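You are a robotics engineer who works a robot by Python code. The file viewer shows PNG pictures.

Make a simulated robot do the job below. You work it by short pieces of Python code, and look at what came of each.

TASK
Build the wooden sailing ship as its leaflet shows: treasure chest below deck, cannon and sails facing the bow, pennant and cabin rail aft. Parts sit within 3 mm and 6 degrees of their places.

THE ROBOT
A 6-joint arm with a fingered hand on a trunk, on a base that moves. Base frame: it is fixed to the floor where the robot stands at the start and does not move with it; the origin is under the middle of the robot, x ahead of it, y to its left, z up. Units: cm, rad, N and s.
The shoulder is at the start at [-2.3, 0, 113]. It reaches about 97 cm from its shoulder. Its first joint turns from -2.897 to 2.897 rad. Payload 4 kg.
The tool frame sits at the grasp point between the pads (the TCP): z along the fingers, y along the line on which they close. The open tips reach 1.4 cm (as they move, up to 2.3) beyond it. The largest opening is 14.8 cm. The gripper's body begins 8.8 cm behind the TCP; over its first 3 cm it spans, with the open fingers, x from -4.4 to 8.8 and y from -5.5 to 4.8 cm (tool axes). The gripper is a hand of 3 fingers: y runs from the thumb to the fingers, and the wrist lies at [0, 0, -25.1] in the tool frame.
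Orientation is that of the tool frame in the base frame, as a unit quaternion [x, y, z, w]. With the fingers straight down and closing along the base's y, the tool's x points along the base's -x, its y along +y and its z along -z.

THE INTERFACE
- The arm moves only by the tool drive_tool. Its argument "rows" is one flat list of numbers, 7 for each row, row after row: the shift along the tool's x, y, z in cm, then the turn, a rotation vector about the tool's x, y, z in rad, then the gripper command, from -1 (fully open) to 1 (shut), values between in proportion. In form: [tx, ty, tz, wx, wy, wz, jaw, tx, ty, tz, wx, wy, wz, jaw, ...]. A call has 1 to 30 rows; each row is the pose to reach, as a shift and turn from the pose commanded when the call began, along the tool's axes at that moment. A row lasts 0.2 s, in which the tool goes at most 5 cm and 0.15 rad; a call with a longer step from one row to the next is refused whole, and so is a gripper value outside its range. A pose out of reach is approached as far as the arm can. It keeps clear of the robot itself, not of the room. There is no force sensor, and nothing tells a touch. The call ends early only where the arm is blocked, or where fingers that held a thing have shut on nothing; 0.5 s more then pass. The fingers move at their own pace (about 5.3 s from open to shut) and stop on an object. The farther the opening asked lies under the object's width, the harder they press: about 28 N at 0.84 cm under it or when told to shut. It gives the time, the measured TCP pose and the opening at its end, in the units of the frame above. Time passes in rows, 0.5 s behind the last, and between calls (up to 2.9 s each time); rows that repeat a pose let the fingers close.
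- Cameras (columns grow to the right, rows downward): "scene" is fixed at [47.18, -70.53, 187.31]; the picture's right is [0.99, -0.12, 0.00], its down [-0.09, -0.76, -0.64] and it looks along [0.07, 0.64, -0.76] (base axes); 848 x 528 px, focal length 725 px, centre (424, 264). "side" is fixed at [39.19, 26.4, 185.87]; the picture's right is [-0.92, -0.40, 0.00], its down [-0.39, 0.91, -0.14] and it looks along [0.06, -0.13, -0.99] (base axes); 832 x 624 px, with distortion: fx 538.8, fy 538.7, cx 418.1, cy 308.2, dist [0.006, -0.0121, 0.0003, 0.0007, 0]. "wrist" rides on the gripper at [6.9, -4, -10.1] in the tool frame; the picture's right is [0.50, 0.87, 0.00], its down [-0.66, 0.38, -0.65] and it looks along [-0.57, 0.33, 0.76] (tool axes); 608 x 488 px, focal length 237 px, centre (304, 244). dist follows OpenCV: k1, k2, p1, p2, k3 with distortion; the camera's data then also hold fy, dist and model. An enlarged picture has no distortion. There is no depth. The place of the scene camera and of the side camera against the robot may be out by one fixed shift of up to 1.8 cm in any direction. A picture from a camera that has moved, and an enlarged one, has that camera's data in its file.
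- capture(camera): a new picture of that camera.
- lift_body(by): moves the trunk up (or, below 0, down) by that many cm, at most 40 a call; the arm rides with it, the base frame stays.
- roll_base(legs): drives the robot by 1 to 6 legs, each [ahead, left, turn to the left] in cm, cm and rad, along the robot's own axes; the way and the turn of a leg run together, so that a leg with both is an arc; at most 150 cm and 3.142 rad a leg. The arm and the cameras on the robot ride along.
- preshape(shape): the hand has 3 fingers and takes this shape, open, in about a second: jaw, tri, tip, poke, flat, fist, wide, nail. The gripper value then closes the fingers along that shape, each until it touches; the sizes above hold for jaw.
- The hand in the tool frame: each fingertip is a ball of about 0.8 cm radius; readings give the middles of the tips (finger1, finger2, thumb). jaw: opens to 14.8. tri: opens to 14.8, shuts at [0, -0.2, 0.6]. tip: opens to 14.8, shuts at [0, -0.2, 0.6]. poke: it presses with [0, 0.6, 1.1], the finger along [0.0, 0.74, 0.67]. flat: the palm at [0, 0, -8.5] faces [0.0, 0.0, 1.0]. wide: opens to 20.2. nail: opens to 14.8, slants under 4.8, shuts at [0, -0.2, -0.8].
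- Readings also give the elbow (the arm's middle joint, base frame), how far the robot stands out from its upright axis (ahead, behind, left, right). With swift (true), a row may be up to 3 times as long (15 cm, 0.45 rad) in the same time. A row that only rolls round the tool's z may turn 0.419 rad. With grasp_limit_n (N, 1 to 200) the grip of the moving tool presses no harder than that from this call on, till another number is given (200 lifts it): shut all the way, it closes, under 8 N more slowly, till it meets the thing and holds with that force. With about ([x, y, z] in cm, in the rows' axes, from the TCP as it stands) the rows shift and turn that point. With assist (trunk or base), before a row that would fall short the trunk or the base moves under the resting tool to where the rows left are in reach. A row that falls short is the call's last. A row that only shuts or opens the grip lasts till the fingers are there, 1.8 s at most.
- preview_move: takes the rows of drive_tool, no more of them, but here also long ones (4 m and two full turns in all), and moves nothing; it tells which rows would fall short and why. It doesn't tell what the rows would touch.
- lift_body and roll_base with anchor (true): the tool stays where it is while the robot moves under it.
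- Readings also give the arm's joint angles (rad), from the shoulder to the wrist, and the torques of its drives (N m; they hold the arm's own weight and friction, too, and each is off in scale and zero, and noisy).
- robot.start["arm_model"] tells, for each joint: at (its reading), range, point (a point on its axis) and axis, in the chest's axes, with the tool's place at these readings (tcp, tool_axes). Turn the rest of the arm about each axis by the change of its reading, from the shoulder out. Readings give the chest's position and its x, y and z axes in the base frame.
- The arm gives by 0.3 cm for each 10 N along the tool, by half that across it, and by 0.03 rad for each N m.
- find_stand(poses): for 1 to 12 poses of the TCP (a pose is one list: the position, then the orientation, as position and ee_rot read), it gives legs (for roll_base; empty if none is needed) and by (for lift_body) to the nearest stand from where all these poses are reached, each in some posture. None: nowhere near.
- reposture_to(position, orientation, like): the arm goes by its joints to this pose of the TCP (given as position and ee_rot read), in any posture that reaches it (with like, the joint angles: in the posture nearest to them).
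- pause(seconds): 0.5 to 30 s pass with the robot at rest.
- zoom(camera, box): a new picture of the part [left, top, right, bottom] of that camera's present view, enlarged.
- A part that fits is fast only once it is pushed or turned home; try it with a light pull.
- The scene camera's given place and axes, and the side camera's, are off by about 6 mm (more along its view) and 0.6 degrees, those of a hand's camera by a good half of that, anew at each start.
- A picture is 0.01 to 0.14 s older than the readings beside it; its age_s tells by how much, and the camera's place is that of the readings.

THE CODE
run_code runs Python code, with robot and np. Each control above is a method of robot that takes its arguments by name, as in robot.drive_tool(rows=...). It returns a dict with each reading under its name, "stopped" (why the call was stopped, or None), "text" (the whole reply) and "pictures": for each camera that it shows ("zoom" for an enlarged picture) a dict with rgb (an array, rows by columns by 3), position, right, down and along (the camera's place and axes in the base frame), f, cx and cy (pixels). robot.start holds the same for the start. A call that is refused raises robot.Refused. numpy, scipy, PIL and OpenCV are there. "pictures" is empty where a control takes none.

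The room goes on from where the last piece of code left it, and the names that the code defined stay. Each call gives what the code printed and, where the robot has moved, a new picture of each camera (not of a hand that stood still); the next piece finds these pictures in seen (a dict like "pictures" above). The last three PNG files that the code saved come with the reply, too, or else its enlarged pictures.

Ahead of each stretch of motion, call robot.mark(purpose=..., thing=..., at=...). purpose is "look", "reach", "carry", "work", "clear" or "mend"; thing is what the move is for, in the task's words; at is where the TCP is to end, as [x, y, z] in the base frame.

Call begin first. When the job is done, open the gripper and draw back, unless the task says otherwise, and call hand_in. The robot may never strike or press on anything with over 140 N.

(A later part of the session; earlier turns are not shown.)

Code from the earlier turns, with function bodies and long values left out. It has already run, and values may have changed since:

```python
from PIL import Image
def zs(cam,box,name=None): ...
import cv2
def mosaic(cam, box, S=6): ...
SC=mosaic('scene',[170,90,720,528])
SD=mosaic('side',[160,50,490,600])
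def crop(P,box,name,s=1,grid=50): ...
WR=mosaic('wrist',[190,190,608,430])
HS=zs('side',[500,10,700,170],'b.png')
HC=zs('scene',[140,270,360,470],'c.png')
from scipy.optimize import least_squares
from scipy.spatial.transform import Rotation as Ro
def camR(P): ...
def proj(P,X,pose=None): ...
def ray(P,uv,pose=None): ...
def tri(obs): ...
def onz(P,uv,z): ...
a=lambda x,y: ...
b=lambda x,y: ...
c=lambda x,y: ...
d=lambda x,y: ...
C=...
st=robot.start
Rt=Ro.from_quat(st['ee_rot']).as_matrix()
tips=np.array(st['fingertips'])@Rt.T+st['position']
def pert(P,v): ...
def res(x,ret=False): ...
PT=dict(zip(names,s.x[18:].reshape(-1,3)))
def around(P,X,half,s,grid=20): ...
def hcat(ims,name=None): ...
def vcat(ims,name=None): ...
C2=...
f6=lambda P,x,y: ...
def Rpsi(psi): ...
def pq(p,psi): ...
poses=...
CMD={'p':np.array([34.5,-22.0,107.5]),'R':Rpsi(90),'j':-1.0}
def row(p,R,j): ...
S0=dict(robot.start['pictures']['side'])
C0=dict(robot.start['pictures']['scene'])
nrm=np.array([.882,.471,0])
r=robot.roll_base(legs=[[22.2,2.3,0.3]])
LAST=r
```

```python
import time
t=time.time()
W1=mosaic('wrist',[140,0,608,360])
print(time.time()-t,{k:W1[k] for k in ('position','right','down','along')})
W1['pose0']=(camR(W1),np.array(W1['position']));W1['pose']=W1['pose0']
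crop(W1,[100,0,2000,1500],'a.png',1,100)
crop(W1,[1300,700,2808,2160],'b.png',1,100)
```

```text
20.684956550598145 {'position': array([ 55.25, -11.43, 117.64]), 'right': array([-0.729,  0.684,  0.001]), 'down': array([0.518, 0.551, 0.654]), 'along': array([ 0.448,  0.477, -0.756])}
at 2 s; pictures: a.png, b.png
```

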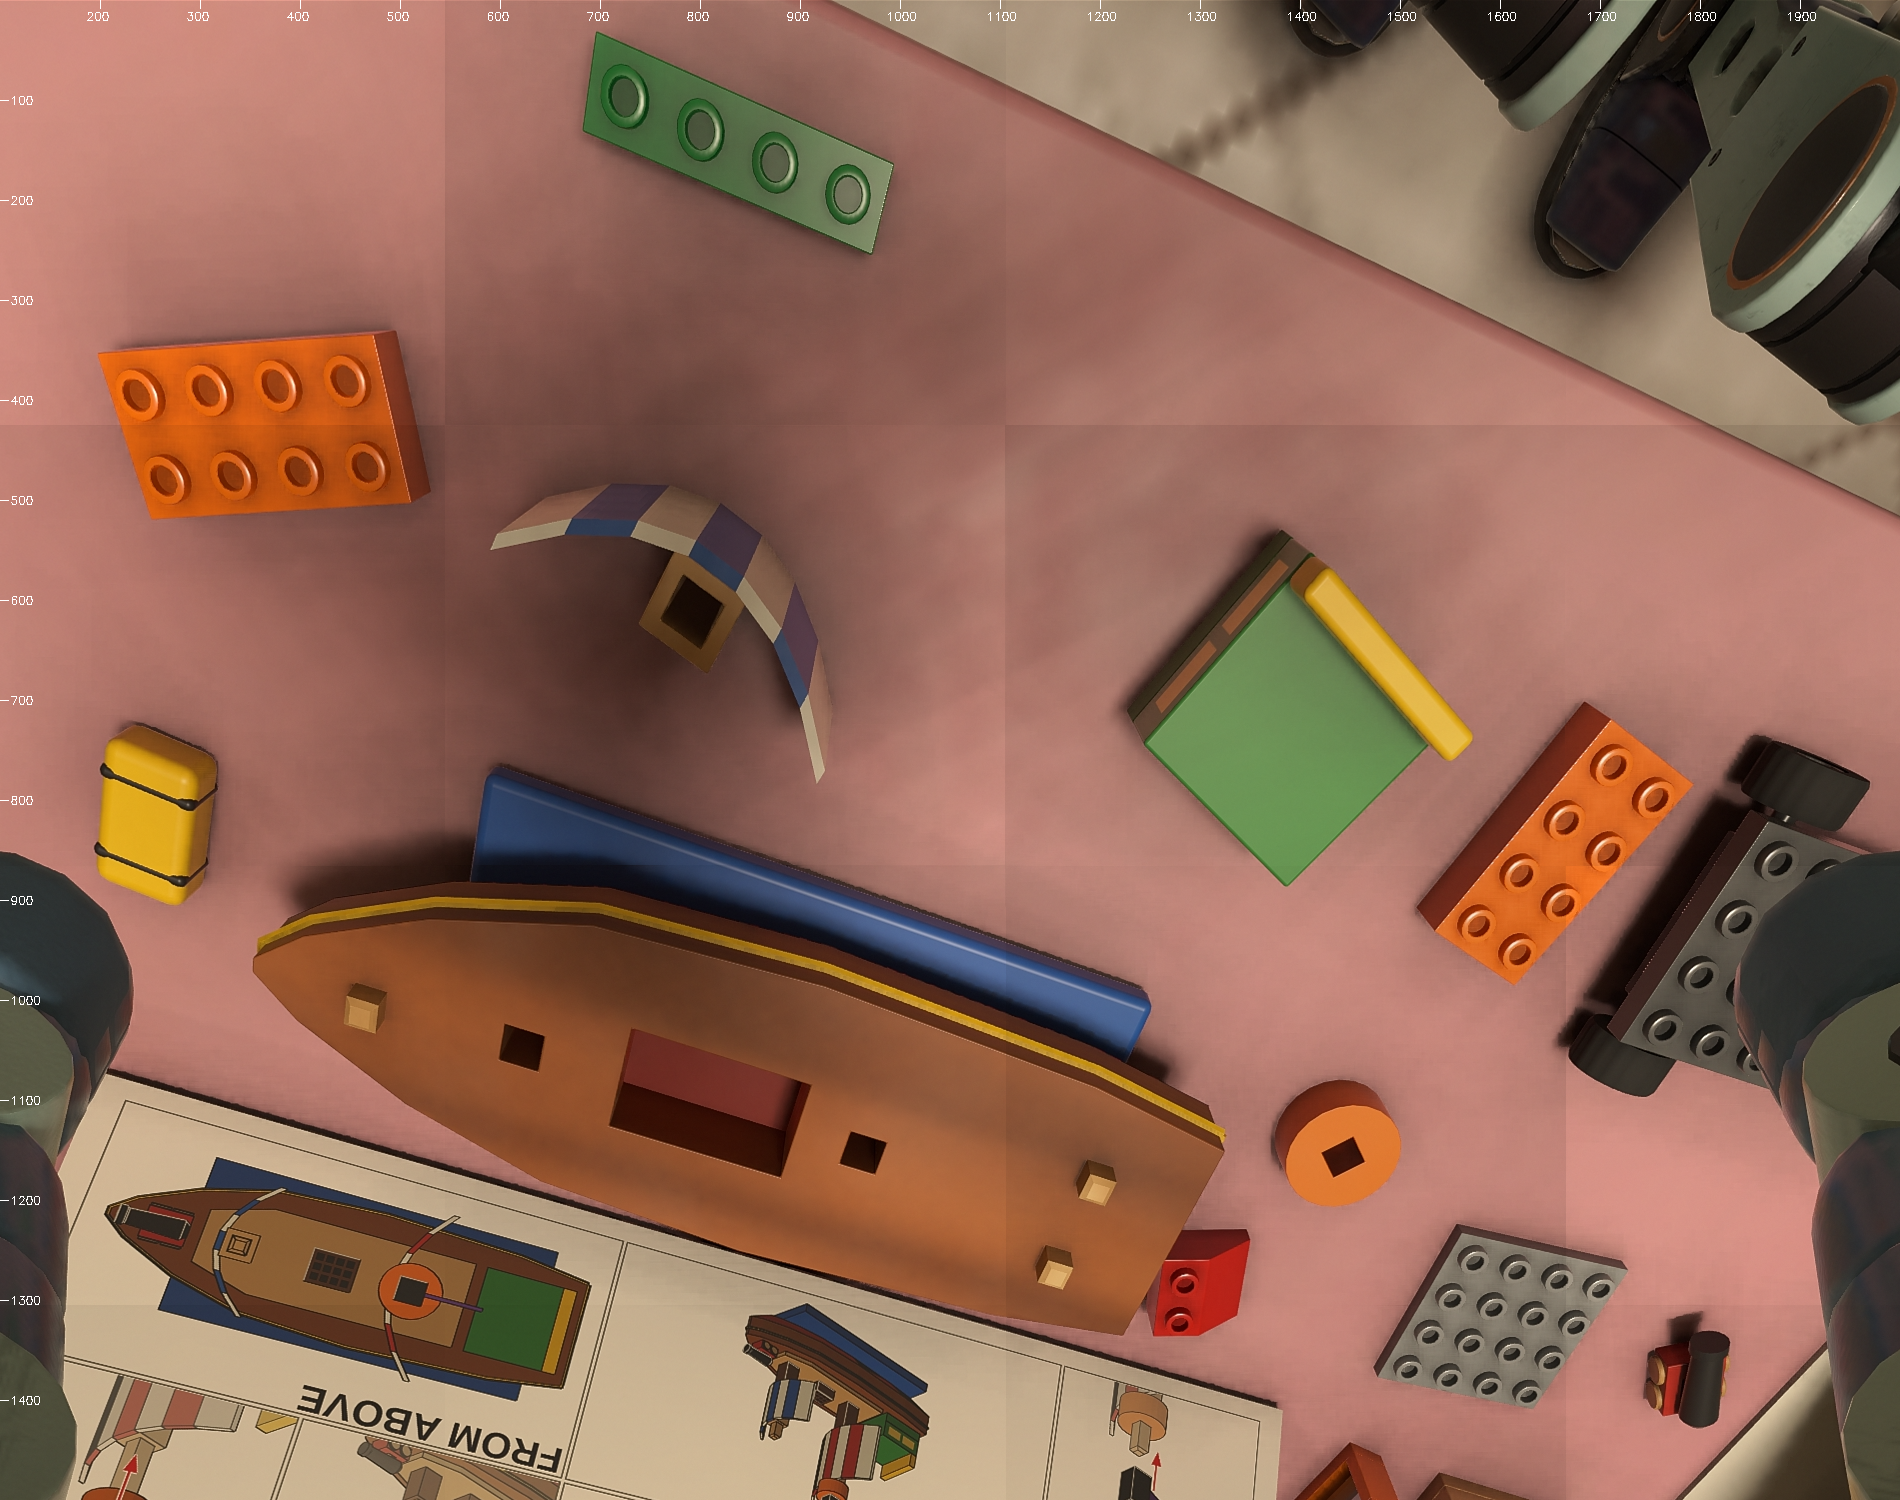

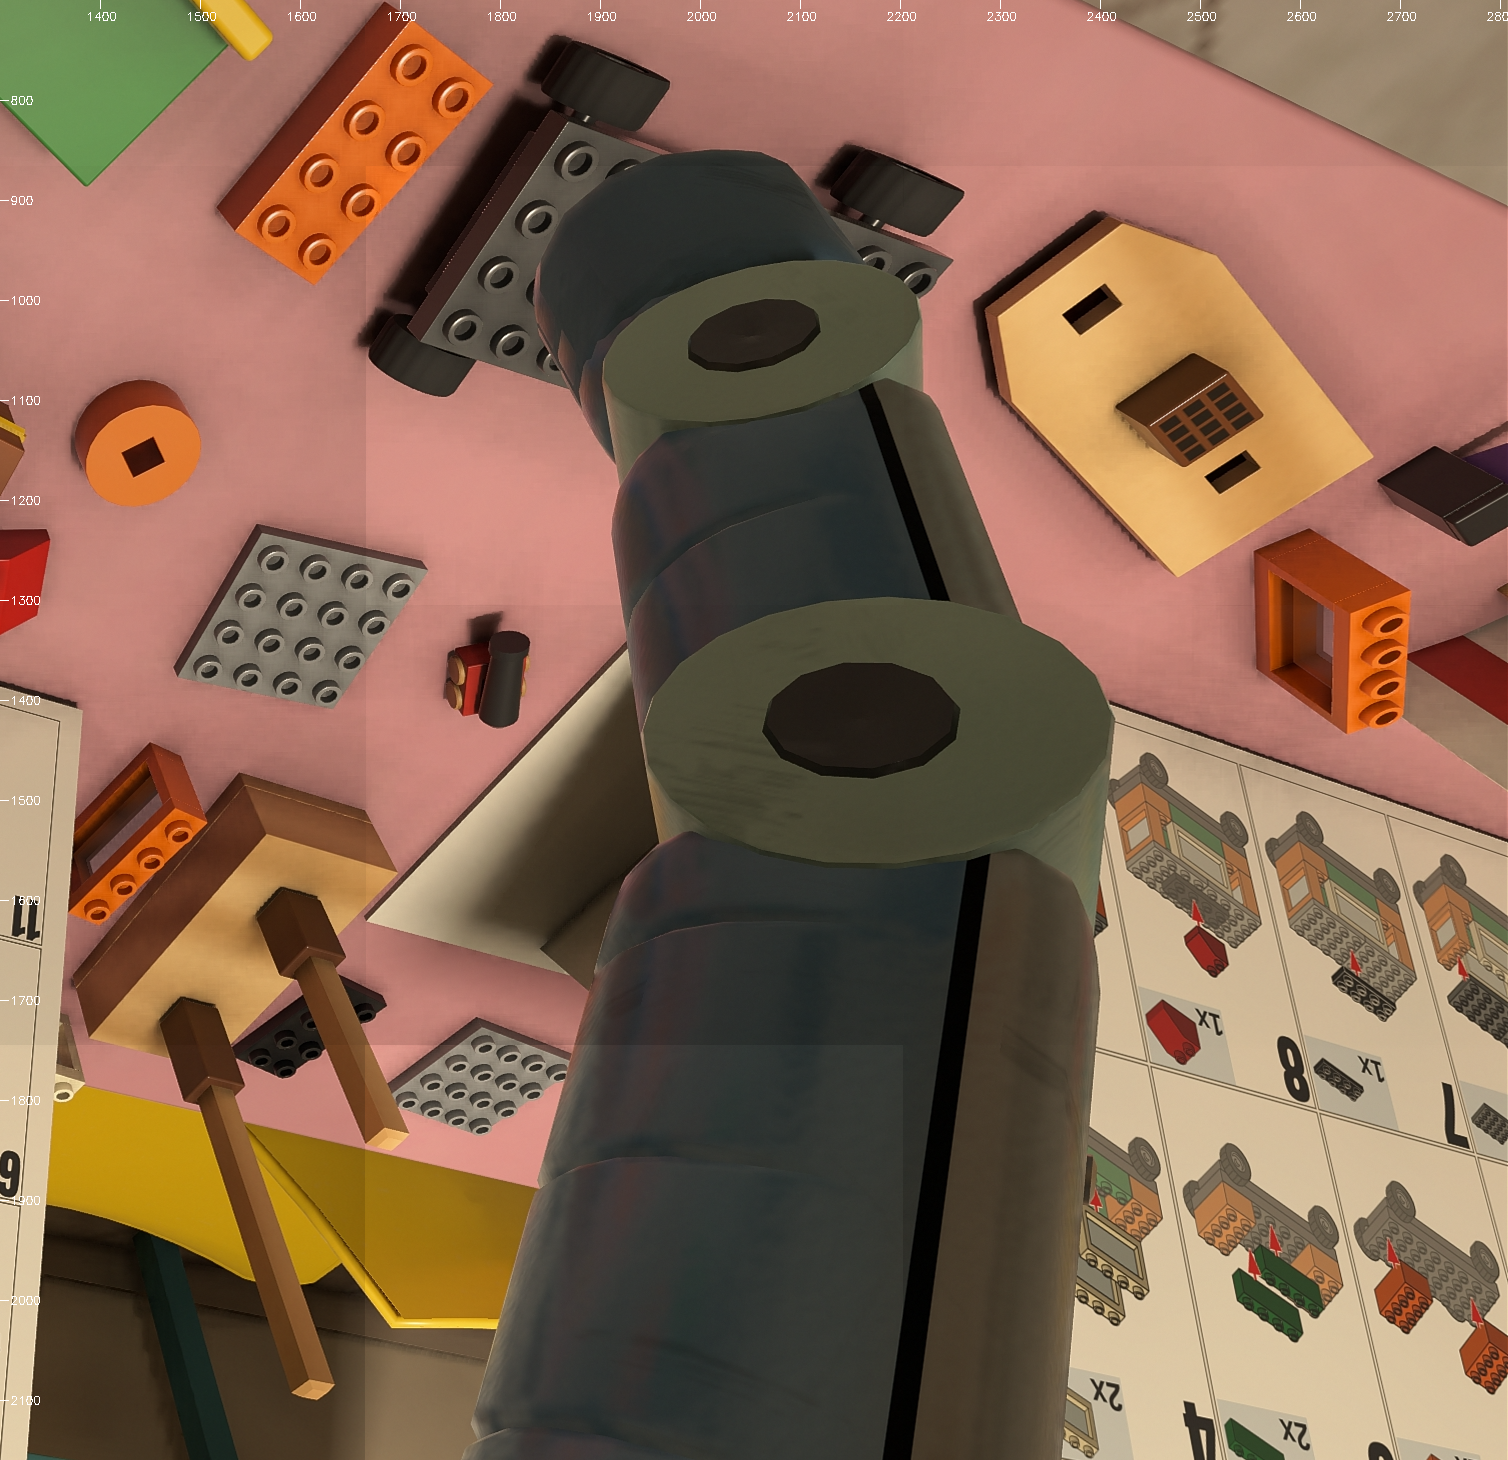

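```python
e=lambda x,y:(x+100,y); g=lambda x,y:(x+1300,y+700)
W1o={'hold_bl':e(609,1125),'hold_br':e(632,1028),'hold_sr':e(811,1084),'hold_sl':e(781,1177),'fh':e(522,1047),'mh':e(863,1152.5),
'cab1':e(1144,744),'cab2':e(1286,886),'o1':e(167,480),'o2':e(139,394),'o3':e(347,380),'o4':e(368,467),'g1':e(624,96),'g2':e(847,194),
'p1':e(1477,924),'p2':e(1519,953),'p3':e(1612,765),'p4':e(1656,798),'nest':e(1343,1156.5),'bs':e(693,611),
'gp1':e(1410,1371),'gp2':e(1475,1262),'gp3':e(1601,1290),'gp4':e(1528,1396),'ch3':e(1663,1029),'fmtop':g(390,1141),'mmtop':g(315,1392),
'dk_f':g(1092,309.5),'dk_m':g(1233,472),'dk_c1':g(1178,577),'dk_c2':g(1373,457),'ow1':g(1391,624),'ow2':g(1386,716),'gq1':g(407,1104),'gq2':g(489,1044),'gq4':g(482,1129),
'peg0':e(361,1015),'peg1':e(1056,1276),'peg2':e(1098,1192),
'ch_a':e(101,849),'ch_b':e(107,770),'ch_c':e(189,804),'ch_d':e(179,881),'blk1':g(268,836),'blk2':g(397,871),'blk3':g(92,1038),'dk_n1':g(998,316),'dk_n2':g(1122,221)}
CA={n:list(v)+[W1o.get(n)] for n,v in {**C,**C2}.items() if n in C or n in W1o or n in('can_fr','can_fl','can_br','can_bl','can_frb','cab_b','cab_b3','cab_b4','rs_sb1','rs_sb2','pen_b1','pen_b2','rs_b2','blk1b')}
cams=[SD,SC,WR,W1]; names=list(CA); X0=np.array([PT[n] for n in names]); ix={n:i for i,n in enumerate(names)}
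lev=[['o1','o2','o3','o4','g1','g2','p1','p2','p3','p4'],['gp1','gp2','gp3','gp4','gq1','gq2','gq3','gq4'],['hold_bl','hold_br','hold_sr','hold_sl','fh','mh'],['can_frb','cab_b','cab_b3','cab_b4','rs_sb1','rs_sb2','pen_b1','pen_b2','rs_b2','blk1b'],['dk_f','dk_m','dk_c1','dk_c2','dk_n1','dk_n2'],['peg0','peg1','peg2'],['ch1','ch2','ch3'],['blk1','blk2','blk3']]
def res(x):
    X=x[24:].reshape(-1,3); r=[]
    poses=[pert(P,x[6*i:6*i+6]) for i,P in enumerate(cams)]
    for i,P in enumerate(cams):
        uv=proj(P,X,poses[i])
        for k,n in enumerate(names):
            if CA[n][i]: r+=list((uv[k]-CA[n][i])/0.6)
    for l in lev:
        z=X[[ix[n] for n in l],2]; r+=list((z-z.mean())/0.02)
    r+=list((proj(HS,tips[1],poses[0])-(116,432))/5)+list((proj(HS,tips[0],poses[0])-(452,570))/5)
    r+=list((proj(HC,tips[1],poses[1])-(603,239))/5)+list((proj(HC,tips[2],poses[1])-(449,490))/5)+list((proj(HC,tips[0],poses[1])-(306,269))/5)
    for i,(sr,stt) in enumerate([(.01,1.2),(.01,1.2),(.006,.4),(.006,.4)]):
        r+=list(x[6*i:6*i+3]/sr)+list(x[6*i+3:6*i+6]/stt)
    r+=list((x[15:18]-x[21:24])/0.2)
    return np.array(r)
s=least_squares(res,np.r_[np.zeros(24),X0.ravel()],loss='soft_l1')
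print(s.x[:24].reshape(4,6)); print(np.sqrt(np.mean(s.fun**2)),np.sort(np.abs(s.fun))[-10:])
for i,P in enumerate(cams): P['pose']=pert(P,s.x[6*i:6*i+6])
PT.update(zip(names,s.x[24:].reshape(-1,3)))
for l in lev: print(np.array([PT[n][2] for n in l]))
D=lambda m,n:np.linalg.norm(PT[m]-PT[n])
print(D('g1','g2')/3,D('o1','o4')/3,D('gp1','gp2')/3,D('gq1','gq2')/3,D('ch1','ch3')/7,D('fh','mh'),D('dk_f','dk_m'),D('peg1','peg2'),D('peg0','fh'))
```

```text
[[-0.005  0.002  0.002  1.337 -0.033 -0.407]
 [ 0.009 -0.002 -0.004  1.939 -0.244 -0.831]
 [-0.004 -0.003 -0.001 -0.301 -0.528 -0.132]
 [-0.007 -0.002 -0.    -0.329 -0.412 -0.105]]
0.9958265665238283 [3.432 3.74  3.897 3.934 3.982 3.99  4.413 5.108 5.699 6.853]
[77.37  77.373 77.374 77.359 77.379 77.382 77.365 77.374 77.363 77.372]
[76.094 76.095 76.099 76.099 76.102 76.103 76.111 76.097]
[81.288 81.283 81.28  81.273 81.281 81.285]
[75.189 75.192 75.198 75.196 75.185 75.19  75.195 75.203 75.203 75.195]
[76.307 76.307 76.305 76.307 76.298 76.311]
[82.251 82.247 82.25 ]
[78.646 78.637 78.619]
[78.667 78.602 78.655]
1.5892594399070807 1.5931301280040184 1.5875596213137737 1.6144576069685181 1.5935231236213327 9.655630174221471 9.644086676870517 2.9751748404833336 4.0809917645631
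at 2 s; pictures: none, as the robot has not moved
```

```python
src_=r'''
from scipy.spatial import ConvexHull
from scipy.ndimage import map_coordinates, gaussian_filter1d
def box(x0,x1,y0,y1,z0,z1): return np.array([[x,y,z] for x in (x0,x1) for y in (y0,y1) for z in (z0,z1)],float)
_dirs=np.array([[np.cos(a_)*np.cos(b_),np.sin(a_)*np.cos(b_),np.sin(b_)] for a_ in np.linspace(0,np.pi/2,6) for b_ in np.linspace(0,np.pi/2,6)[:-1]]+[[0,0,1]])
def rbox(x0,x1,y0,y1,z0,z1,r):
    return np.vstack([np.array([x,y,z])+_dirs*[sx,sy,sz]*r for x,sx in ((x0+r,-1),(x1-r,1)) for y,sy in ((y0+r,-1),(y1-r,1)) for z,sz in ((z0+r,-1),(z1-r,1))])
def rect(x,y,hx,hy,z): return np.array([[x-hx,y-hy,z],[x+hx,y-hy,z],[x+hx,y+hy,z],[x-hx,y+hy,z]],float)
def prism(xy,z0,z1): return np.array([[x,y,z] for x,y in xy for z in (z0,z1)],float)
def ringx(x,r,z,n=24): t=np.arange(n)*2*np.pi/n; return np.c_[np.full(n,x),r*np.cos(t),z+r*np.sin(t)]
def ringz(r,z,n=32): t=np.arange(n)*2*np.pi/n; return np.c_[r*np.cos(t),r*np.sin(t),np.full(n,z)]
def ringy(x,y,z,r,n=24): t=np.arange(n)*2*np.pi/n; return np.c_[x+r*np.cos(t),np.full(n,y),z+r*np.sin(t)]
# 's' solid, 'o' occluder only, 'l' closed loop, 'e' open line
def m_hull(q):
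    peg=lambda x,y:np.vstack([rect(x,y,q['ph'],q['ph'],0),rect(x,y,q['ph'],q['ph'],q['h1']),rect(x,y,q['pt'],q['pt'],q['h2'])])
    ol=[(q['x%d'%i],q['y%d'%i]) for i in range(7)]; ol=ol+[(x,-y) for x,y in ol[::-1]]
    return [('l',rect(0,0,q['hx'],q['hy'],0)),('l',rect(q['xf'],0,q['hh'],q['hh'],0)),('l',rect(q['xm'],0,q['hh'],q['hh'],0)),
      ('s',peg(q['xp'],0)),('s',peg(q['xs'],q['ys'])),('s',peg(q['xs'],-q['ys'])),('l',np.array([[x,y,0] for x,y in ol])),('o',prism(ol,-2.5,-0.01))]
def m_chest(q):
    o=[('s',rbox(-q['a'],q['a'],-q['b'],q['b'],0,q['h'],q['r']))]
    return o
def m_deck(q):
    ol=[(q['x0'],q['w']),(q['x1'],q['w']),(q['x2'],q['w2'])]; ol=ol+[(x,-y) for x,y in ol[::-1]]; t=q['t']
    return [('s',prism(ol,q['z0'],t)),('l',rect(q['d'],0,q['hh'],q['hh'],t)),('l',rect(-q['d'],0,q['hh'],q['hh'],t)),('s',box(q['xk']-q['kx'],q['xk']+q['kx'],-q['ky'],q['ky'],t,t+q['kh']))]
def m_cabin(q):
    return [('s',box(-q['a'],q['a'],-q['b'],q['b'],0,q['h'])),('s',rbox(-q['a'],-q['a']+q['rt'],-q['b'],q['b'],q['h'],q['h']+q['rh'],0.15))]
def m_cannon(q):
    z=q['z']
    o=[('s',box(-q['a'],q['a'],-q['b'],q['b'],0,q['h'])),('s',np.vstack([ringx(q['x0'],q['r0'],z),ringx(q['x1'],q['r1'],z),ringx(q['x2'],q['r2'],z)])),('s',np.vstack([ringx(q['x3'],q['r3'],z),ringx(q['x4'],q['r3'],z)]))]
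    for sx in (-1,1):
        for sy in (-1,1): o.append(('o',np.vstack([ringy(sx*.59,sy*q['b'],.58,.58),ringy(sx*.59,sy*(q['b']+.2),.58,.58)])))
    return o
def m_mast(q):
    p,t=q['p'],q['pt']
    return [('s',np.vstack([rect(0,0,p,p,q['ch']),rect(0,0,p,p,q['H']-q['c']),rect(0,0,t,t,q['H'])])),('s',rbox(-q['cw'],q['cw'],-q['cw'],q['cw'],0,q['ch'],0.08)),
            ('s',np.vstack([rect(0,0,p,p,0),rect(0,0,p,p,-q['F']+q['c']),rect(0,0,t,t,-q['F'])]))]
def m_sail(q):
    s,H=q['s'],q['H']; o=[('s',box(-s,s,-s,s,0,H)),('l',rect(0,0,q['hh'],q['hh'],H))]
    ys=np.linspace(-q['W'],q['W'],8); xs=q['x0']-q['k']*(ys/q['W'])**2
    for i in range(7): o.append(('s',prism([(xs[i],ys[i]),(xs[i+1],ys[i+1]),(xs[i+1]+q['t'],ys[i+1]),(xs[i]+q['t'],ys[i])],0,H)))
    return o
def m_nest(q): return [('s',np.vstack([ringz(q['r'],0),ringz(q['r'],q['h'])])),('l',rect(0,0,q['hh'],q['hh'],q['h']))]
def m_pen(q):
    s=q['s']; return [('s',rbox(-s,s,-s,s,0,q['h'],0.06)),('s',np.array([[x,y,z] for x,z in ((-s,q['z0']),(-s,q['z1']),(-q['L'],q['zt'])) for y in (-q['t'],q['t'])]))]
def m_box(q): return [('s',box(-q['a'],q['a'],-q['b'],q['b'],0,q['h']))]
class Obj:
    def __init__(s,name,fn,q,p,yaw):
        s.name,s.fn,s.q=name,fn,dict(q); s.p=np.array(p,float); s.R=Ro.from_euler('z',yaw,degrees=True).as_matrix(); s.build()
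    def verts(s,q=None): return np.vstack([v for _,v in s.fn(q or s.q)])
    def build(s):
        s.V=s.verts(); s.planes=[]; E=[]; off=0
        for kind,v in s.fn(s.q):
            if kind in 'so':
                h=ConvexHull(v); s.planes.append(np.unique(np.round(h.equations,6),axis=0))
                if kind=='s':
                    for f,(sm,nb) in enumerate(zip(h.simplices,h.neighbors)):
                        for k in range(3):
                            if nb[k]>f:
                                n1,n2=h.equations[f,:3],h.equations[nb[k],:3]
                                if n1@n2<0.9999:
                                    i,j=[sm[m] for m in range(3) if m!=k]; E.append([off+i,off+j,*n1,*n2,n1@n2<0.85])
            else:
                for i in range(len(v)-(kind=='e')): E.append([off+i,off+(i+1)%len(v),0,0,0,0,0,0,2])
            off+=len(v)
        s.E=np.array(E,float)
    def ypr(s): return Ro.from_matrix(s.R).as_euler('ZYX',degrees=True)
    def w(s,x): return np.asarray(x,float)@s.R.T+s.p
    def loc(s,X): return (np.asarray(X,float)-s.p)@s.R
    def hides(s,X,cam,grow=0.0):
        x=s.loc(X); d=s.loc(cam)-x; d/=np.linalg.norm(d,axis=1)[:,None]; out=np.zeros(len(X),bool)
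        for pl in s.planes:
            num=-(x@pl[:,:3].T+pl[:,3]+0.004-grow); den=d@pl[:,:3].T; den[np.abs(den)<1e-9]=1e-9; t=num/den
            tin=np.where(den<0,t,-1e9).max(1); tout=np.where(den>0,t,1e9).min(1)
            out|=(tout>np.maximum(tin,0.01))
        return out
def caps_hide(X,cam,caps):
    out=np.zeros(len(X),bool); d=cam-X; Ln=np.linalg.norm(d,axis=1); d=d/Ln[:,None]
    for cpos,r in caps:
        v=cpos-X; t=np.clip((v*d).sum(1),0,Ln); out|=np.linalg.norm(v-d*t[:,None],axis=1)<r
    return out
def samples(o,P,others=(),step=6):
    R,t=P['pose']; c_=o.loc(t); E=o.E; I=E[:,0].astype(int);J=E[:,1].astype(int)
    v=c_-(o.V[I]+o.V[J])/2; f1=(v*E[:,2:5]).sum(1)>0; f2=(v*E[:,5:8]).sum(1)>0
    ok=(E[:,8]==2)|(f1!=f2)|((E[:,8]==1)&(f1|f2))
    VW=o.w(o.V); dep=(VW-t)@R[:,2]; ok&=(dep[I]>1)&(dep[J]>1)
    U=proj(P,VW); out=[]
    for i,j in zip(I[ok],J[ok]):
        l=np.linalg.norm(U[i]-U[j]); n=int(min(l/step,80))
        if n==0 and l>step*.5: n=1
        out+=[(i,j,(k+.5)/n) for k in range(n)]
    if not out: return np.zeros(0,int),np.zeros(0,int),np.zeros(0)
    out=np.array(out); I,J,T=out[:,0].astype(int),out[:,1].astype(int),out[:,2]
    X=VW[I]*(1-T[:,None])+VW[J]*T[:,None]; u=proj(P,X); H,W=P['rgb'].shape[:2]
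    ok=(u[:,0]>8)&(u[:,0]<W-8)&(u[:,1]>8)&(u[:,1]<H-8)&~o.hides(X,t)
    for b_ in others:
        if b_ is not o and ok.any(): ok&=~b_.hides(X,t)
    if 'caps' in P: ok&=~caps_hide(X,t,P['caps'])
    return I[ok],J[ok],T[ok]
def search(o,P,others,win,step=6,thr=3.0):
    I,J,T=samples(o,P,others,step)
    if len(I)==0: return None
    if 'sm' not in P: P['sm']=cv2.GaussianBlur(P['rgb'].astype(np.float32),(0,0),0.8)
    VW=o.w(o.V); X=VW[I]*(1-T[:,None])+VW[J]*T[:,None]; u=proj(P,X)
    dd=proj(P,X+(VW[J]-VW[I])*1e-3)-u; dd/=np.linalg.norm(dd,axis=1)[:,None]; n=np.c_[-dd[:,1],dd[:,0]]
    s=np.arange(-win-1,win+1.01,0.5); prof=0
    for k in (-2,-1,0,1,2):
        g_=(u[:,None]+k*dd[:,None]+s[None,:,None]*n[:,None]).astype(np.float32)
        prof=prof+cv2.remap(P['sm'],g_[...,0],g_[...,1],cv2.INTER_CUBIC,borderMode=cv2.BORDER_REPLICATE)/5
    G=np.linalg.norm(prof[:,2:]-prof[:,:-2],axis=2); s=s[1:-1]
    pk=np.zeros_like(G,bool); pk[:,1:-1]=(G[:,1:-1]>=G[:,2:])&(G[:,1:-1]>G[:,:-2])
    from scipy.ndimage import maximum_filter1d
    pk&=G>0.45*maximum_filter1d(G,15,axis=1)
    sc=np.where(pk&(G>thr),np.sqrt(G)*np.exp(-.5*(s/(0.7*win))**2),0); k=sc.argmax(1); ar=np.arange(len(k)); ok=sc[ar,k]>0
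    k=np.clip(k,1,len(s)-2); g0,g1,g2=G[ar,k-1],G[ar,k],G[ar,k+1]
    off=s[k]+0.25*np.clip((g0-g2)/(g0-2*g1+g2-1e-9),-1,1)
    return dict(I=I[ok],J=J[ok],T=T[ok][:,None],n=n[ok],u=(u+off[:,None]*n)[ok],w=np.clip(g1[ok]/12,0.3,1),N=len(I))
def eres(m,VW,P,pose=None): return ((proj(P,VW[m['I']]*(1-m['T'])+VW[m['J']]*m['T'],pose)-m['u'])*m['n']).sum(1)*m['w']
def fit(o,views,dof='xyzw',keys=(),wins=(10,6,3,2),others=(),pr=True,qs=0.3):
    idx=['xyzuvw'.index(ch) for ch in dof]; keys=list(keys); q00=dict(o.q)
    for win in wins:
        M=[(P,search(o,P,others,win*P.get('ws',1))) for P in views]; M=[(P,m) for P,m in M if m is not None and len(m['I'])]
        def un(x):
            v=np.zeros(6); v[idx]=x[:len(idx)]; q=dict(o.q)
            for k,dv in zip(keys,x[len(idx):]): q[k]+=dv
            return Ro.from_rotvec(v[3:]).as_matrix()@o.R,o.p+v[:3],q
        def f(x):
            R,p,q=un(x); VW=(o.verts(q) if keys else o.V)@R.T+p
            return np.concatenate([eres(m,VW,P)/P.get('sg',1) for P,m in M]+[np.array([(q[k]-q00[k])/qs for k in keys]),x[:len(idx)]*.3])
        s=least_squares(f,np.zeros(len(idx)+len(keys)),loss='cauchy',f_scale=max(0.6,win/4))
        o.R,o.p,o.q=un(s.x)
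        if keys: o.build()
    if pr: print(o.name,o.p,np.round(o.ypr(),2),{k:round(float(o.q[k]),3) for k in keys},[(len(m['I']),m['N'],round(float(np.median(np.abs(eres(m,o.w(o.V),P)))),2)) for P,m in M])
def fitcam(P,objs,wins=(10,6,3,2),others=None,pr=True,prior=(0.02,1.0)):
    others=objs if others is None else others; R00,t00=P['pose']
    for win in wins:
        M=[(o.w(o.V),search(o,P,others,win*P.get('ws',1))) for o in objs]; M=[(V,m) for V,m in M if m is not None and len(m['I'])]
        R,t=P['pose']; un=lambda x:(Ro.from_rotvec(x[:3]).as_matrix()@R,t+x[3:])
        def f(x):
            ps=un(x); return np.concatenate([eres(m,V,P,ps) for V,m in M]+[Ro.from_matrix(ps[0]@R00.T).as_rotvec()/prior[0],(ps[1]-t00)/prior[1]])
        s=least_squares(f,np.zeros(6),loss='cauchy',f_scale=max(0.6,win/4),x_scale=[.02]*3+[1]*3); P['pose']=un(s.x)
    if pr: print('cam',np.degrees(Ro.from_matrix(P['pose'][0]@R00.T).as_rotvec()),P['pose'][1]-t00,len(s.fun),sum(m['N'] for V,m in M),round(float(np.median(np.abs(s.fun))),2))
def show(P,objs,others=None,size=640,pad=25,box_=None,col=(0,255,255),step=5):
    others=objs if others is None else others; U=[]
    for o in objs:
        I,J,T=samples(o,P,others,step); VW=o.w(o.V); U.append(proj(P,VW[I]*(1-T[:,None])+VW[J]*T[:,None]).reshape(-1,2))
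    U=np.vstack(U); H,W=P['rgb'].shape[:2]
    if box_ is None:
        if len(U)==0: return np.zeros((10,10,3),np.uint8)
        box_=[*(U.min(0)-pad),*(U.max(0)+pad)]
    x0,y0,x1,y1=[int(v) for v in np.clip(box_,0,[W,H,W,H])]
    s=size/max(x1-x0,y1-y0); im=cv2.resize(P['rgb'][y0:y1,x0:x1],None,fx=s,fy=s,interpolation=cv2.INTER_CUBIC if s>1 else cv2.INTER_AREA)
    for u in U: cv2.circle(im,(int(((u[0]-x0+.5)*s-.5)*16),int(((u[1]-y0+.5)*s-.5)*16)),16,col,-1,cv2.LINE_AA,4)
    return im
'''
exec(src_)
ZT=75.195
ang=lambda v:np.degrees(np.arctan2(v[1],v[0]))
hc=np.mean([PT[n] for n in('hold_bl','hold_br','hold_sr','hold_sl')],0)
qh=dict(hx=2.48,hy=1.48,xf=5.17,xm=-4.47,hh=.53,xp=9.13,xs=-10.4,ys=1.49,ph=.43,pt=.24,h1=.78,h2=.97)
for i,(x,y) in enumerate([(-13.7,3.3),(-10,3.9),(-2.2,4.25),(3.6,4),(8,2.8),(11,1.3),(12.1,.2)]): qh['x%d'%i]=x;qh['y%d'%i]=y
hull=Obj('hull',m_hull,qh,hc,ang(PT['peg0']-(PT['peg1']+PT['peg2'])/2))
for uv in [c(508,188),c(570,287),c(724,475),c(866,614),c(999,696),c(1102,745),c(1160,756)]: print(hull.loc(onz(SC,uv,hc[2])))
chest=Obj('chest',m_chest,dict(a=1.8,b=1.1,h=2.0,r=.3),np.r_[np.mean([PT['ch_'+k] for k in 'abcd'],0)[:2],ZT],23.2)
deck=Obj('deck',m_deck,dict(x0=-7.9,x1=3.6,x2=6.9,w=2.75,w2=1.66,t=1.11,z0=0.4,d=4.82,hh=.55,xk=-.3,kx=1.3,ky=1.05,kh=1.4),np.r_[(PT['dk_f']+PT['dk_m'])[:2]/2,ZT],ang(PT['dk_f']-PT['dk_m']))
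cabin=Obj('cabin',m_cabin,dict(a=2.65,b=2.75,h=3.25,rt=.75,rh=1.65),np.r_[(PT['cab_b']+PT['cab_b4'])[:2]/2,ZT],7.3)
cannon=Obj('cannon',m_cannon,dict(a=1.17,b=.96,h=1.12,z=1.8,x0=-1.2,r0=.4,x1=-.9,r1=.63,x2=2.05,r2=.48,x3=2.15,x4=2.55,r3=.6),np.r_[np.mean([PT['can_'+k] for k in ('fr','fl','br','bl')],0)[:2],ZT],ang(PT['can_fr']-PT['can_br']))
mmast=Obj('mmast',m_mast,dict(p=.48,pt=.28,c=.25,H=PT['mmtop'][2]-78.64,cw=.88,ch=3.7,F=2.6),np.r_[PT['mmtop'][:2],78.64],26.6)
fmast=Obj('fmast',m_mast,dict(p=.48,pt=.28,c=.25,H=PT['fmtop'][2]-78.64,cw=.88,ch=3.0,F=2.6),np.r_[PT['fmtop'][:2],78.64],26.6)
block=Obj('block',m_box,dict(a=6.4,b=2.92,h=3.44),np.r_[(PT['blk2']+PT['blk3'])[:2]/2,ZT],26.6)
rsail=Obj('rsail',m_sail,dict(s=.87,hh=.53,H=7.85,W=5.45,x0=.9,k=2.1,t=.33),np.r_[PT['rs'][:2],ZT],107)
bsail=Obj('bsail',m_sail,dict(s=.87,hh=.53,H=5.7,W=4.2,x0=.9,k=2.1,t=.33),np.r_[PT['bs'][:2],ZT],-167)
nest=Obj('nest',m_nest,dict(r=1.75,h=1.7,hh=.53),np.r_[PT['nest'][:2],ZT],-8)
pen=Obj('pen',m_pen,dict(s=.78,h=2.7,z0=.5,z1=2.6,zt=1.6,L=4.2,t=.12),np.r_[PT['pen'][:2],ZT],13)
mid=lambda *n:np.r_[np.mean([PT[k] for k in n],0)[:2],ZT]
b_o=Obj('b_o',m_box,dict(a=3.18,b=1.59,h=1.92),mid('o1','o2','o3','o4'),ang(PT['o1']-PT['o4']))
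b_p=Obj('b_p',m_box,dict(a=3.18,b=1.59,h=1.92),mid('p1','p2','p3','p4'),ang(PT['p1']-PT['p3']))
b_g=Obj('b_g',m_box,dict(a=3.18,b=.79,h=1.92),mid('g1','g2'),ang(PT['g1']-PT['g2']))
b_gp=Obj('b_gp',m_box,dict(a=3.18,b=3.18,h=.64),mid('gp1','gp2','gp3','gp4'),ang(PT['gp1']-PT['gp2']))
b_gq=Obj('b_gq',m_box,dict(a=3.18,b=3.18,h=.64),mid('gq1','gq2','gq3','gq4'),ang(PT['gq1']-PT['gq2']))
b_w=Obj('b_w',m_box,dict(a=3.18,b=.79,h=3.84),mid('ow1','ow2'),ang(PT['ow1']-PT['ow2']))
BR=[b_o,b_p,b_g,b_gp,b_gq,b_w,block]
ALL=[hull,chest,deck,cabin,cannon,mmast,fmast,rsail,bsail,nest,pen]+BR
Image.fromarray(show(SC,ALL,size=1900)).save('a.png')
```

```text
[-14.073  -3.361   0.   ]
[-10.     -4.006   0.   ]
[-2.062 -4.311  0.   ]
[ 3.925 -3.874  0.   ]
[ 8.105 -2.506  0.   ]
[10.917 -1.177  0.   ]
[12.09  -0.096  0.   ]
at 2 s; pictures: a.png
```

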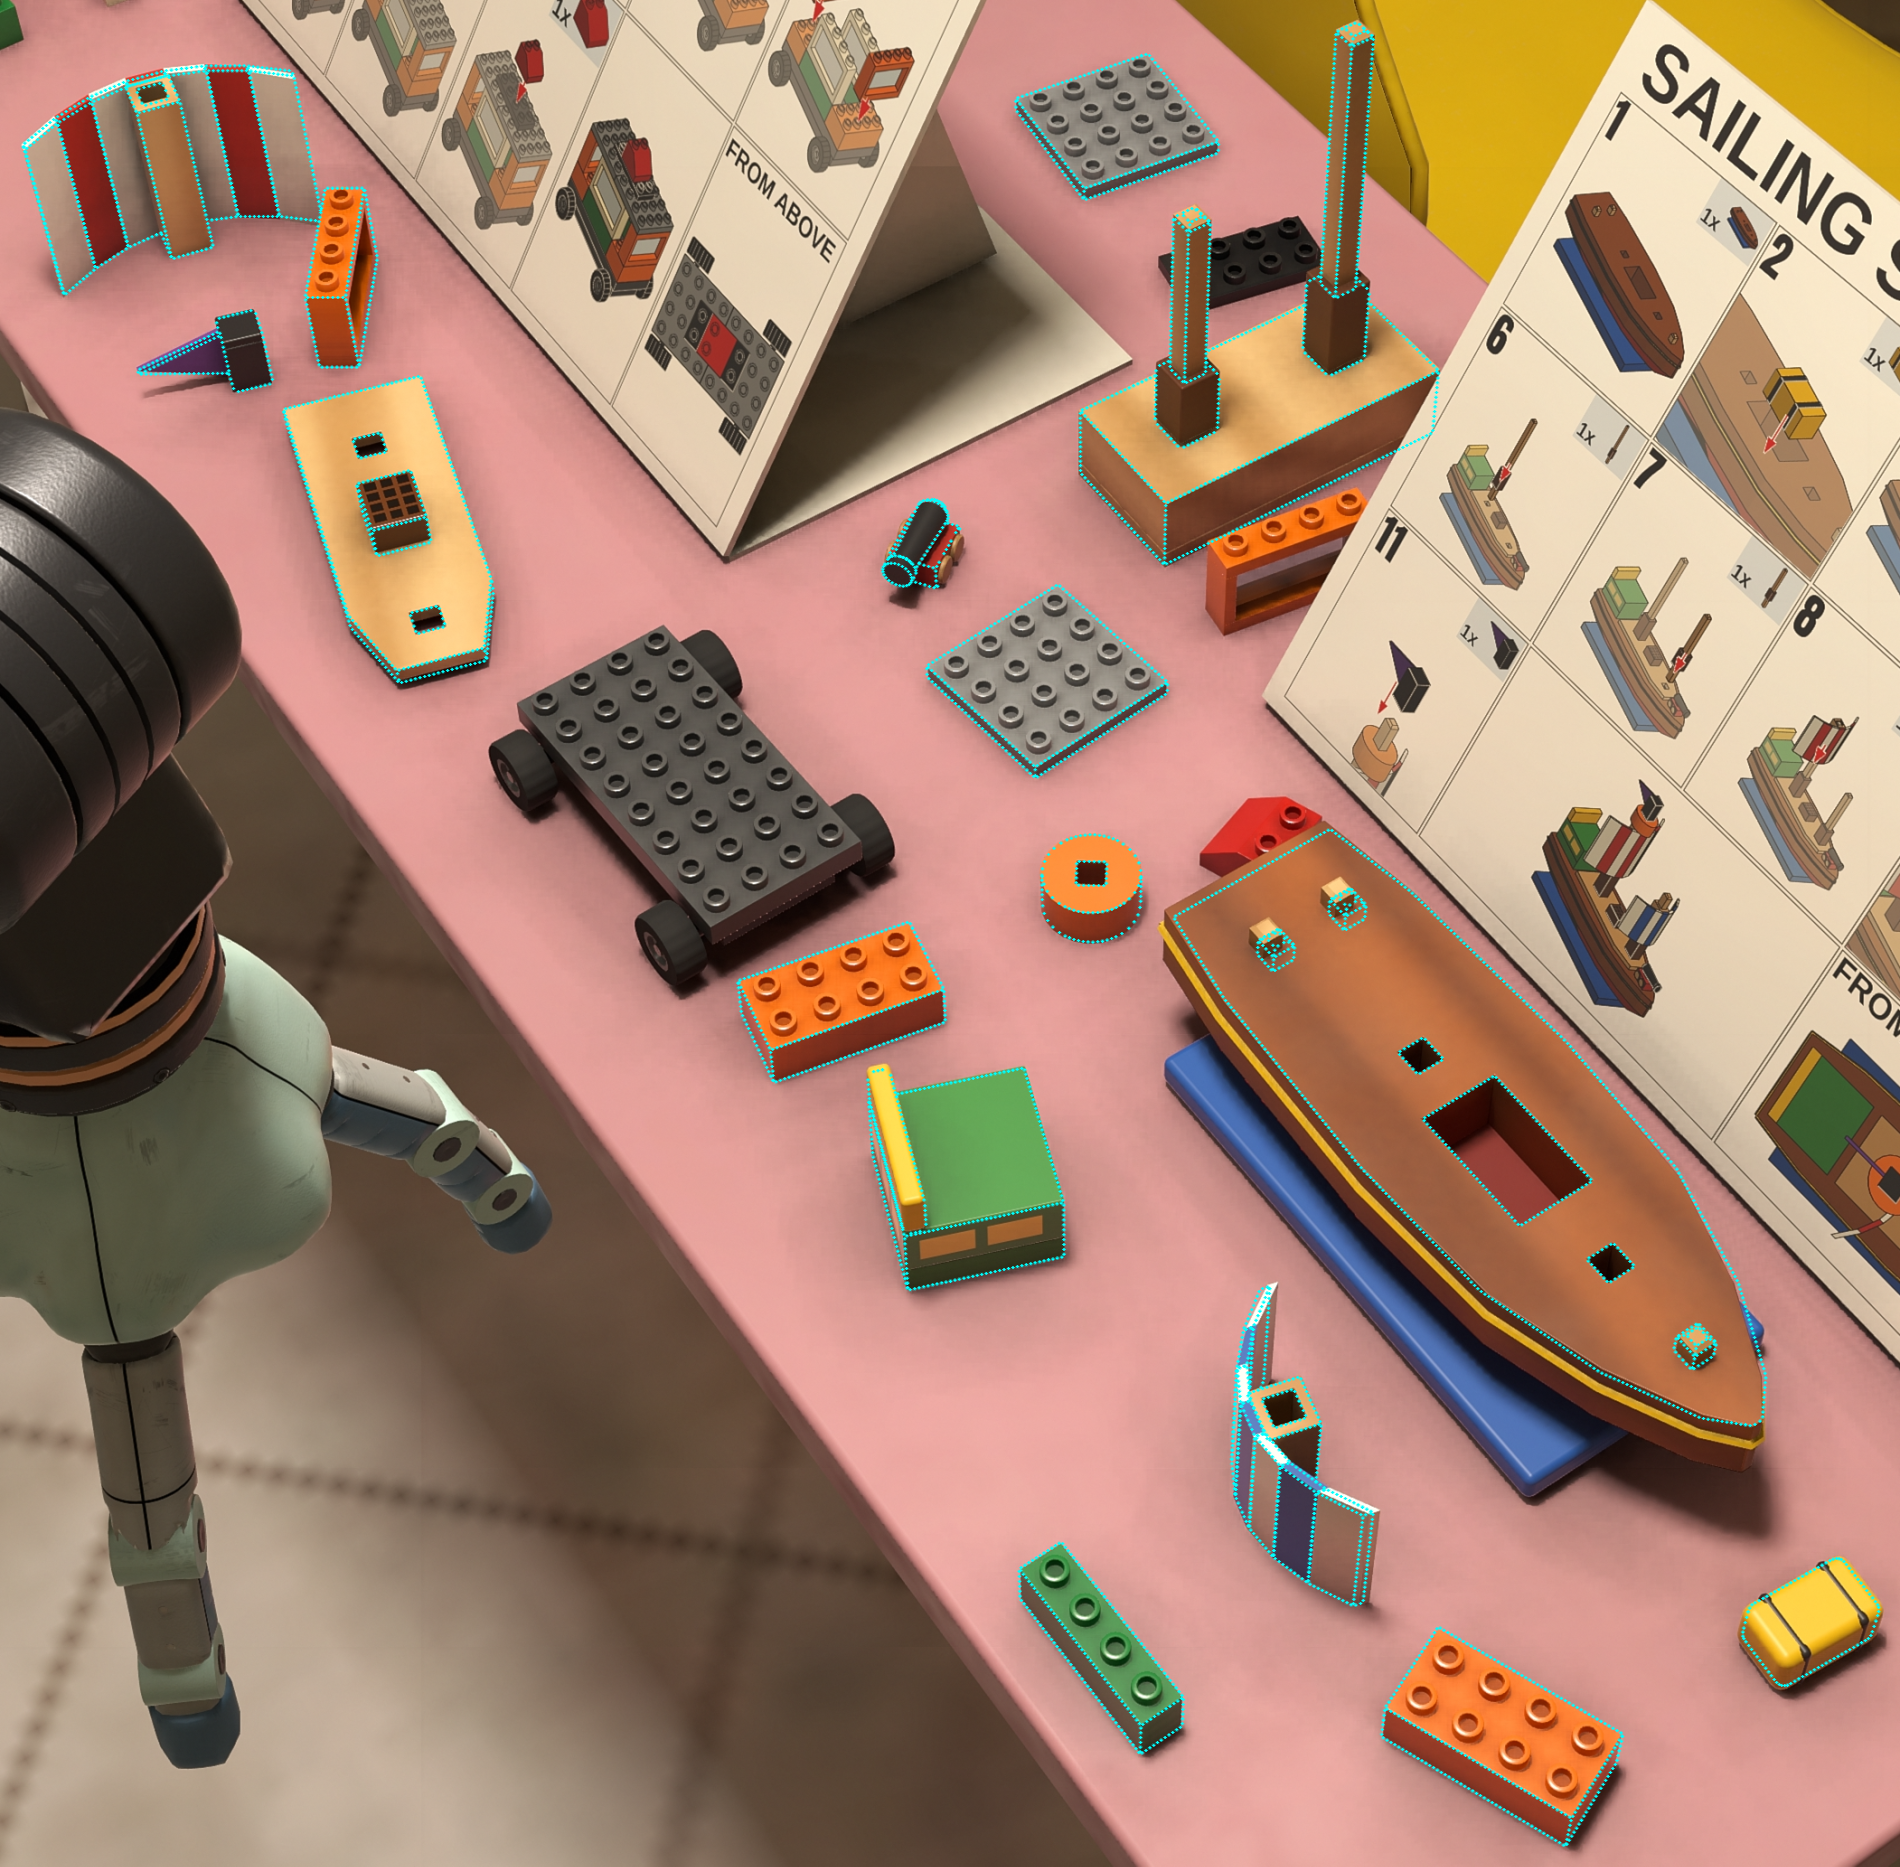

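```python
def handcaps(p,R,tips_,r=1.05,body=False):
    caps=[]
    for t in np.array(tips_):
        u=np.r_[t[:2]/np.linalg.norm(t[:2]),0]; b_=u*3.1+[0,0,-9]
        for s_ in np.linspace(0,1,22):
            x=t*(1-s_)+b_*s_+u*0.7*np.sin(np.pi*s_); caps.append((R@x+p,r-0.15+0.35*min(1,s_*4)))
    caps.append((R@np.array([0,0,-13.2])+p,5.3))
    if body:
        for z,rr in((-11.5,5.6),(-17,4.5),(-21,5),(-25,6.5)): caps.append((R@np.array([0,0,z])+p,rr))
        caps.append((R@np.array([7.5,-4.3,-11])+p,2.2)); caps.append((R@np.array([5.5,-3.2,-12])+p,1.6))
    return caps
WR['caps']=handcaps(np.array(st['position'])+[-.3,-.5,-.1],Rt,st['fingertips'],1.3)
W1['caps']=handcaps(np.array(LAST['position'])+[-.3,-.5,-.1],Ro.from_quat(LAST['ee_rot']).as_matrix(),st['fingertips'],1.3)
def m_leaf(q): return [('o',np.array([[x,y,z] for y in(-20.8,20.8) for x,z in((0,0),(0.3,0),(15,26.1),(15.3,26.1))]))]
leafS=Obj('leafS',m_leaf,{},np.r_[(PT['lf1']+PT['lf2'])[:2]/2-[.25,.13],ZT],28.2)
leafT=Obj('leafT',m_leaf,{},np.r_[PT['tram1'][:2]+20.8*np.array([-.472,.881])-[.2,.1],ZT],28.2)
OCC=ALL+[leafS,leafT]
hull.q.update(xs=-10.87,x0=-14.07,y0=3.36,y1=4.0,y2=4.31,x3=3.95,y3=3.88,x4=8.1,y4=2.55,x5=10.9,y5=1.2); hull.build()
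bsail.q.update(W=4.3,k=1.9);bsail.build()
V4=[SD,SC,WR,W1]
for it in range(3):
    w=(6,4,2) if it==0 else (3,2)
    for o in ALL:
        keys=[k for k in o.q if k not in('F',)]
        fit(o,V4,'xyzw' if o is hull else ('xyuvw' if o in(mmast,fmast) else 'xyw'),keys,w,OCC,pr=it==2,qs=.15)
    for P in V4: fitcam(P,ALL,(3,2),OCC)
hcat([show(P,[bsail],OCC,450) for P in V4],'a.png');hcat([show(P,[deck],OCC,600) for P in (SD,SC,W1)],'b.png');hcat([show(P,[hull],OCC,900) for P in (SC,W1)],'c.png')
```

```text
cam [ 0.013 -0.043  0.004] [-0.093 -0.031  0.015] 3597 3666 0.29
cam [ 0.006 -0.035 -0.004] [-0.063 -0.028  0.002] 3987 4019 0.23
cam [-0.007  0.011 -0.008] [0.005 0.019 0.025] 1959 1963 0.21
cam [ 0.053 -0.058  0.004] [-0.044 -0.033 -0.025] 3083 3142 0.18
cam [ 0.015 -0.02   0.002] [-0.04  -0.031 -0.   ] 3586 3663 0.25
cam [-0.001 -0.008 -0.003] [-0.02  -0.003  0.007] 3962 3996 0.17
cam [ 0.004 -0.001 -0.005] [-0.002  0.001  0.003] 1948 1956 0.17
cam [ 0.024 -0.02   0.003] [-0.013 -0.017 -0.009] 3067 3129 0.14
hull [70.964 -2.13  81.3  ] [-61.99   0.     0.  ] {'hx': 2.503, 'hy': 1.508, 'xf': 5.178, 'xm': -4.482, 'hh': 0.534, 'xp': 9.162, 'xs': -10.952, 'ys': 1.493, 'ph': 0.401, 'pt': 0.254, 'h1': 0.862, 'h2': 1.024, 'x0': -14.122, 'y0': 3.372, 'x1': -9.93, 'y1': 3.972, 'x2': -2.006, 'y2': 4.271, 'x3': 3.987, 'y3': 3.872, 'x4': 7.96, 'y4': 2.68, 'x5': 10.954, 'y5': 1.184, 'x6': 12.142, 'y6': 0.2} [(488, 509, 0.2), (559, 560, 0.11), (293, 298, 0.13), (620, 633, 0.1)]
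chest [ 77.99  -17.012  75.195] [22.92  0.    0.  ] {'a': 1.976, 'b': 1.177, 'h': 1.933, 'r': 0.344} [(44, 48, 0.11), (80, 80, 0.32), (32, 33, 0.33), (68, 70, 0.25)]
deck [35.281 34.044 75.195] [-77.28   0.     0.  ] {'x0': -7.894, 'x1': 3.605, 'x2': 6.894, 'w': 2.771, 'w2': 1.679, 't': 1.129, 'z0': 0.54, 'd': 4.826, 'hh': 0.585, 'xk': -0.396, 'kx': 1.257, 'ky': 1.088, 'kh': 1.337} [(394, 403, 0.27), (325, 329, 0.24), (9, 9, 0.35), (346, 352, 0.17)]
cabin [53.868  1.835 75.195] [7.08 0.   0.  ] {'a': 2.678, 'b': 2.758, 'h': 3.364, 'rt': 0.784, 'rh': 1.768} [(216, 216, 0.32), (247, 249, 0.39), (193, 195, 0.38), (218, 242, 0.22)]
cannon [55.187 31.157 75.195] [-117.94    0.      0.  ] {'a': 1.199, 'b': 0.97, 'h': 1.127, 'z': 1.788, 'x0': -1.21, 'r0': 0.341, 'x1': -0.904, 'r1': 0.625, 'x2': 2.071, 'r2': 0.488, 'x3': 2.157, 'x4': 2.569, 'r3': 0.623} [(111, 113, 0.17), (92, 100, 0.39)]
mmast [71.795 36.875 78.64 ] [27.05  0.08 -0.06] {'p': 0.499, 'pt': 0.302, 'c': 0.215, 'H': 16.397, 'cw': 0.883, 'ch': 3.821} [(147, 158, 0.1), (193, 197, 0.11), (75, 81, 0.1)]
fmast [65.583 33.716 78.64 ] [26.94  0.08 -0.08] {'p': 0.501, 'pt': 0.3, 'c': 0.209, 'H': 11.027, 'cw': 0.883, 'ch': 3.264} [(102, 110, 0.11), (140, 141, 0.11), (24, 25, 0.08)]
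rsail [26.568 52.684 75.195] [105.96   0.     0.  ] {'s': 0.884, 'hh': 0.533, 'H': 7.926, 'W': 5.472, 'x0': 0.945, 'k': 2.374, 't': 0.369} [(439, 439, 0.17), (563, 563, 0.22), (308, 312, 0.21), (115, 115, 0.32)]
bsail [ 62.495 -10.368  75.195] [-167.51    0.      0.  ] {'s': 0.887, 'hh': 0.532, 'H': 5.741, 'W': 4.234, 'x0': 0.934, 'k': 2.387, 't': 0.362} [(326, 327, 0.17), (467, 481, 0.18), (422, 422, 0.17), (439, 449, 0.13)]
nest [59.509 13.966 75.195] [-10.67   0.     0.  ] {'r': 1.786, 'h': 1.738, 'hh': 0.526} [(69, 70, 0.34), (76, 76, 0.13), (69, 69, 0.16), (76, 76, 0.16)]
pen [29.293 44.311 75.195] [13.16  0.    0.  ] {'s': 0.78, 'h': 2.789, 'z0': 0.326, 'z1': 2.737, 'zt': 1.685, 'L': 4.168, 't': -0.001} [(81, 83, 0.44), (94, 94, 0.17), (114, 114, 0.16), (51, 51, 0.42)]
b_o [ 67.874 -19.525  75.195] [-40.17   0.     0.  ] {'a': 3.16, 'b': 1.57, 'h': 1.876} [(135, 135, 0.17), (183, 183, 0.09), (119, 120, 0.14), (228, 228, 0.15)]
b_p [50.353 10.017 75.195] [16.68  0.    0.  ] {'a': 3.155, 'b': 1.567, 'h': 1.864} [(137, 137, 0.43), (153, 153, 0.08), (116, 117, 0.11), (175, 175, 0.06)]
b_g [ 56.247 -15.208  75.195] [-61.31   0.     0.  ] {'a': 3.151, 'b': 0.764, 'h': 1.9} [(114, 114, 0.69), (147, 148, 0.16), (116, 116, 0.2), (152, 152, 0.11)]
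b_gp [59.119 24.292 75.195] [33.29  0.    0.  ] {'a': 3.154, 'b': 3.16, 'h': 0.602} [(156, 183, 0.55), (167, 167, 0.1), (62, 63, 0.15), (161, 161, 0.1)]
b_gq [65.55  54.771 75.195] [20.77  0.    0.  ] {'a': 3.167, 'b': 3.154, 'h': 0.568} [(196, 196, 0.24), (140, 140, 0.23)]
b_w [33.22  47.596 75.195] [-96.69   0.     0.  ] {'a': 3.164, 'b': 0.768, 'h': 3.748} [(134, 134, 0.37), (116, 117, 0.12), (88, 89, 0.19), (143, 144, 0.18)]
block [68.675 35.281 75.195] [26.89  0.    0.  ] {'a': 6.452, 'b': 2.978, 'h': 3.51} [(288, 288, 0.49), (216, 221, 0.13), (172, 174, 0.2)]
cam [ 0.012 -0.015  0.001] [-0.027 -0.026 -0.003] 3585 3664 0.25
cam [ 0.005 -0.005 -0.   ] [-0.01  -0.008 -0.008] 3966 3999 0.16
cam [ 0.005 -0.002 -0.002] [-0.001 -0.003 -0.001] 1951 1958 0.17
cam [ 0.012 -0.008  0.002] [-0.005 -0.009 -0.003] 3067 3130 0.14
at 2 s; pictures: a.png, b.png, c.png
```

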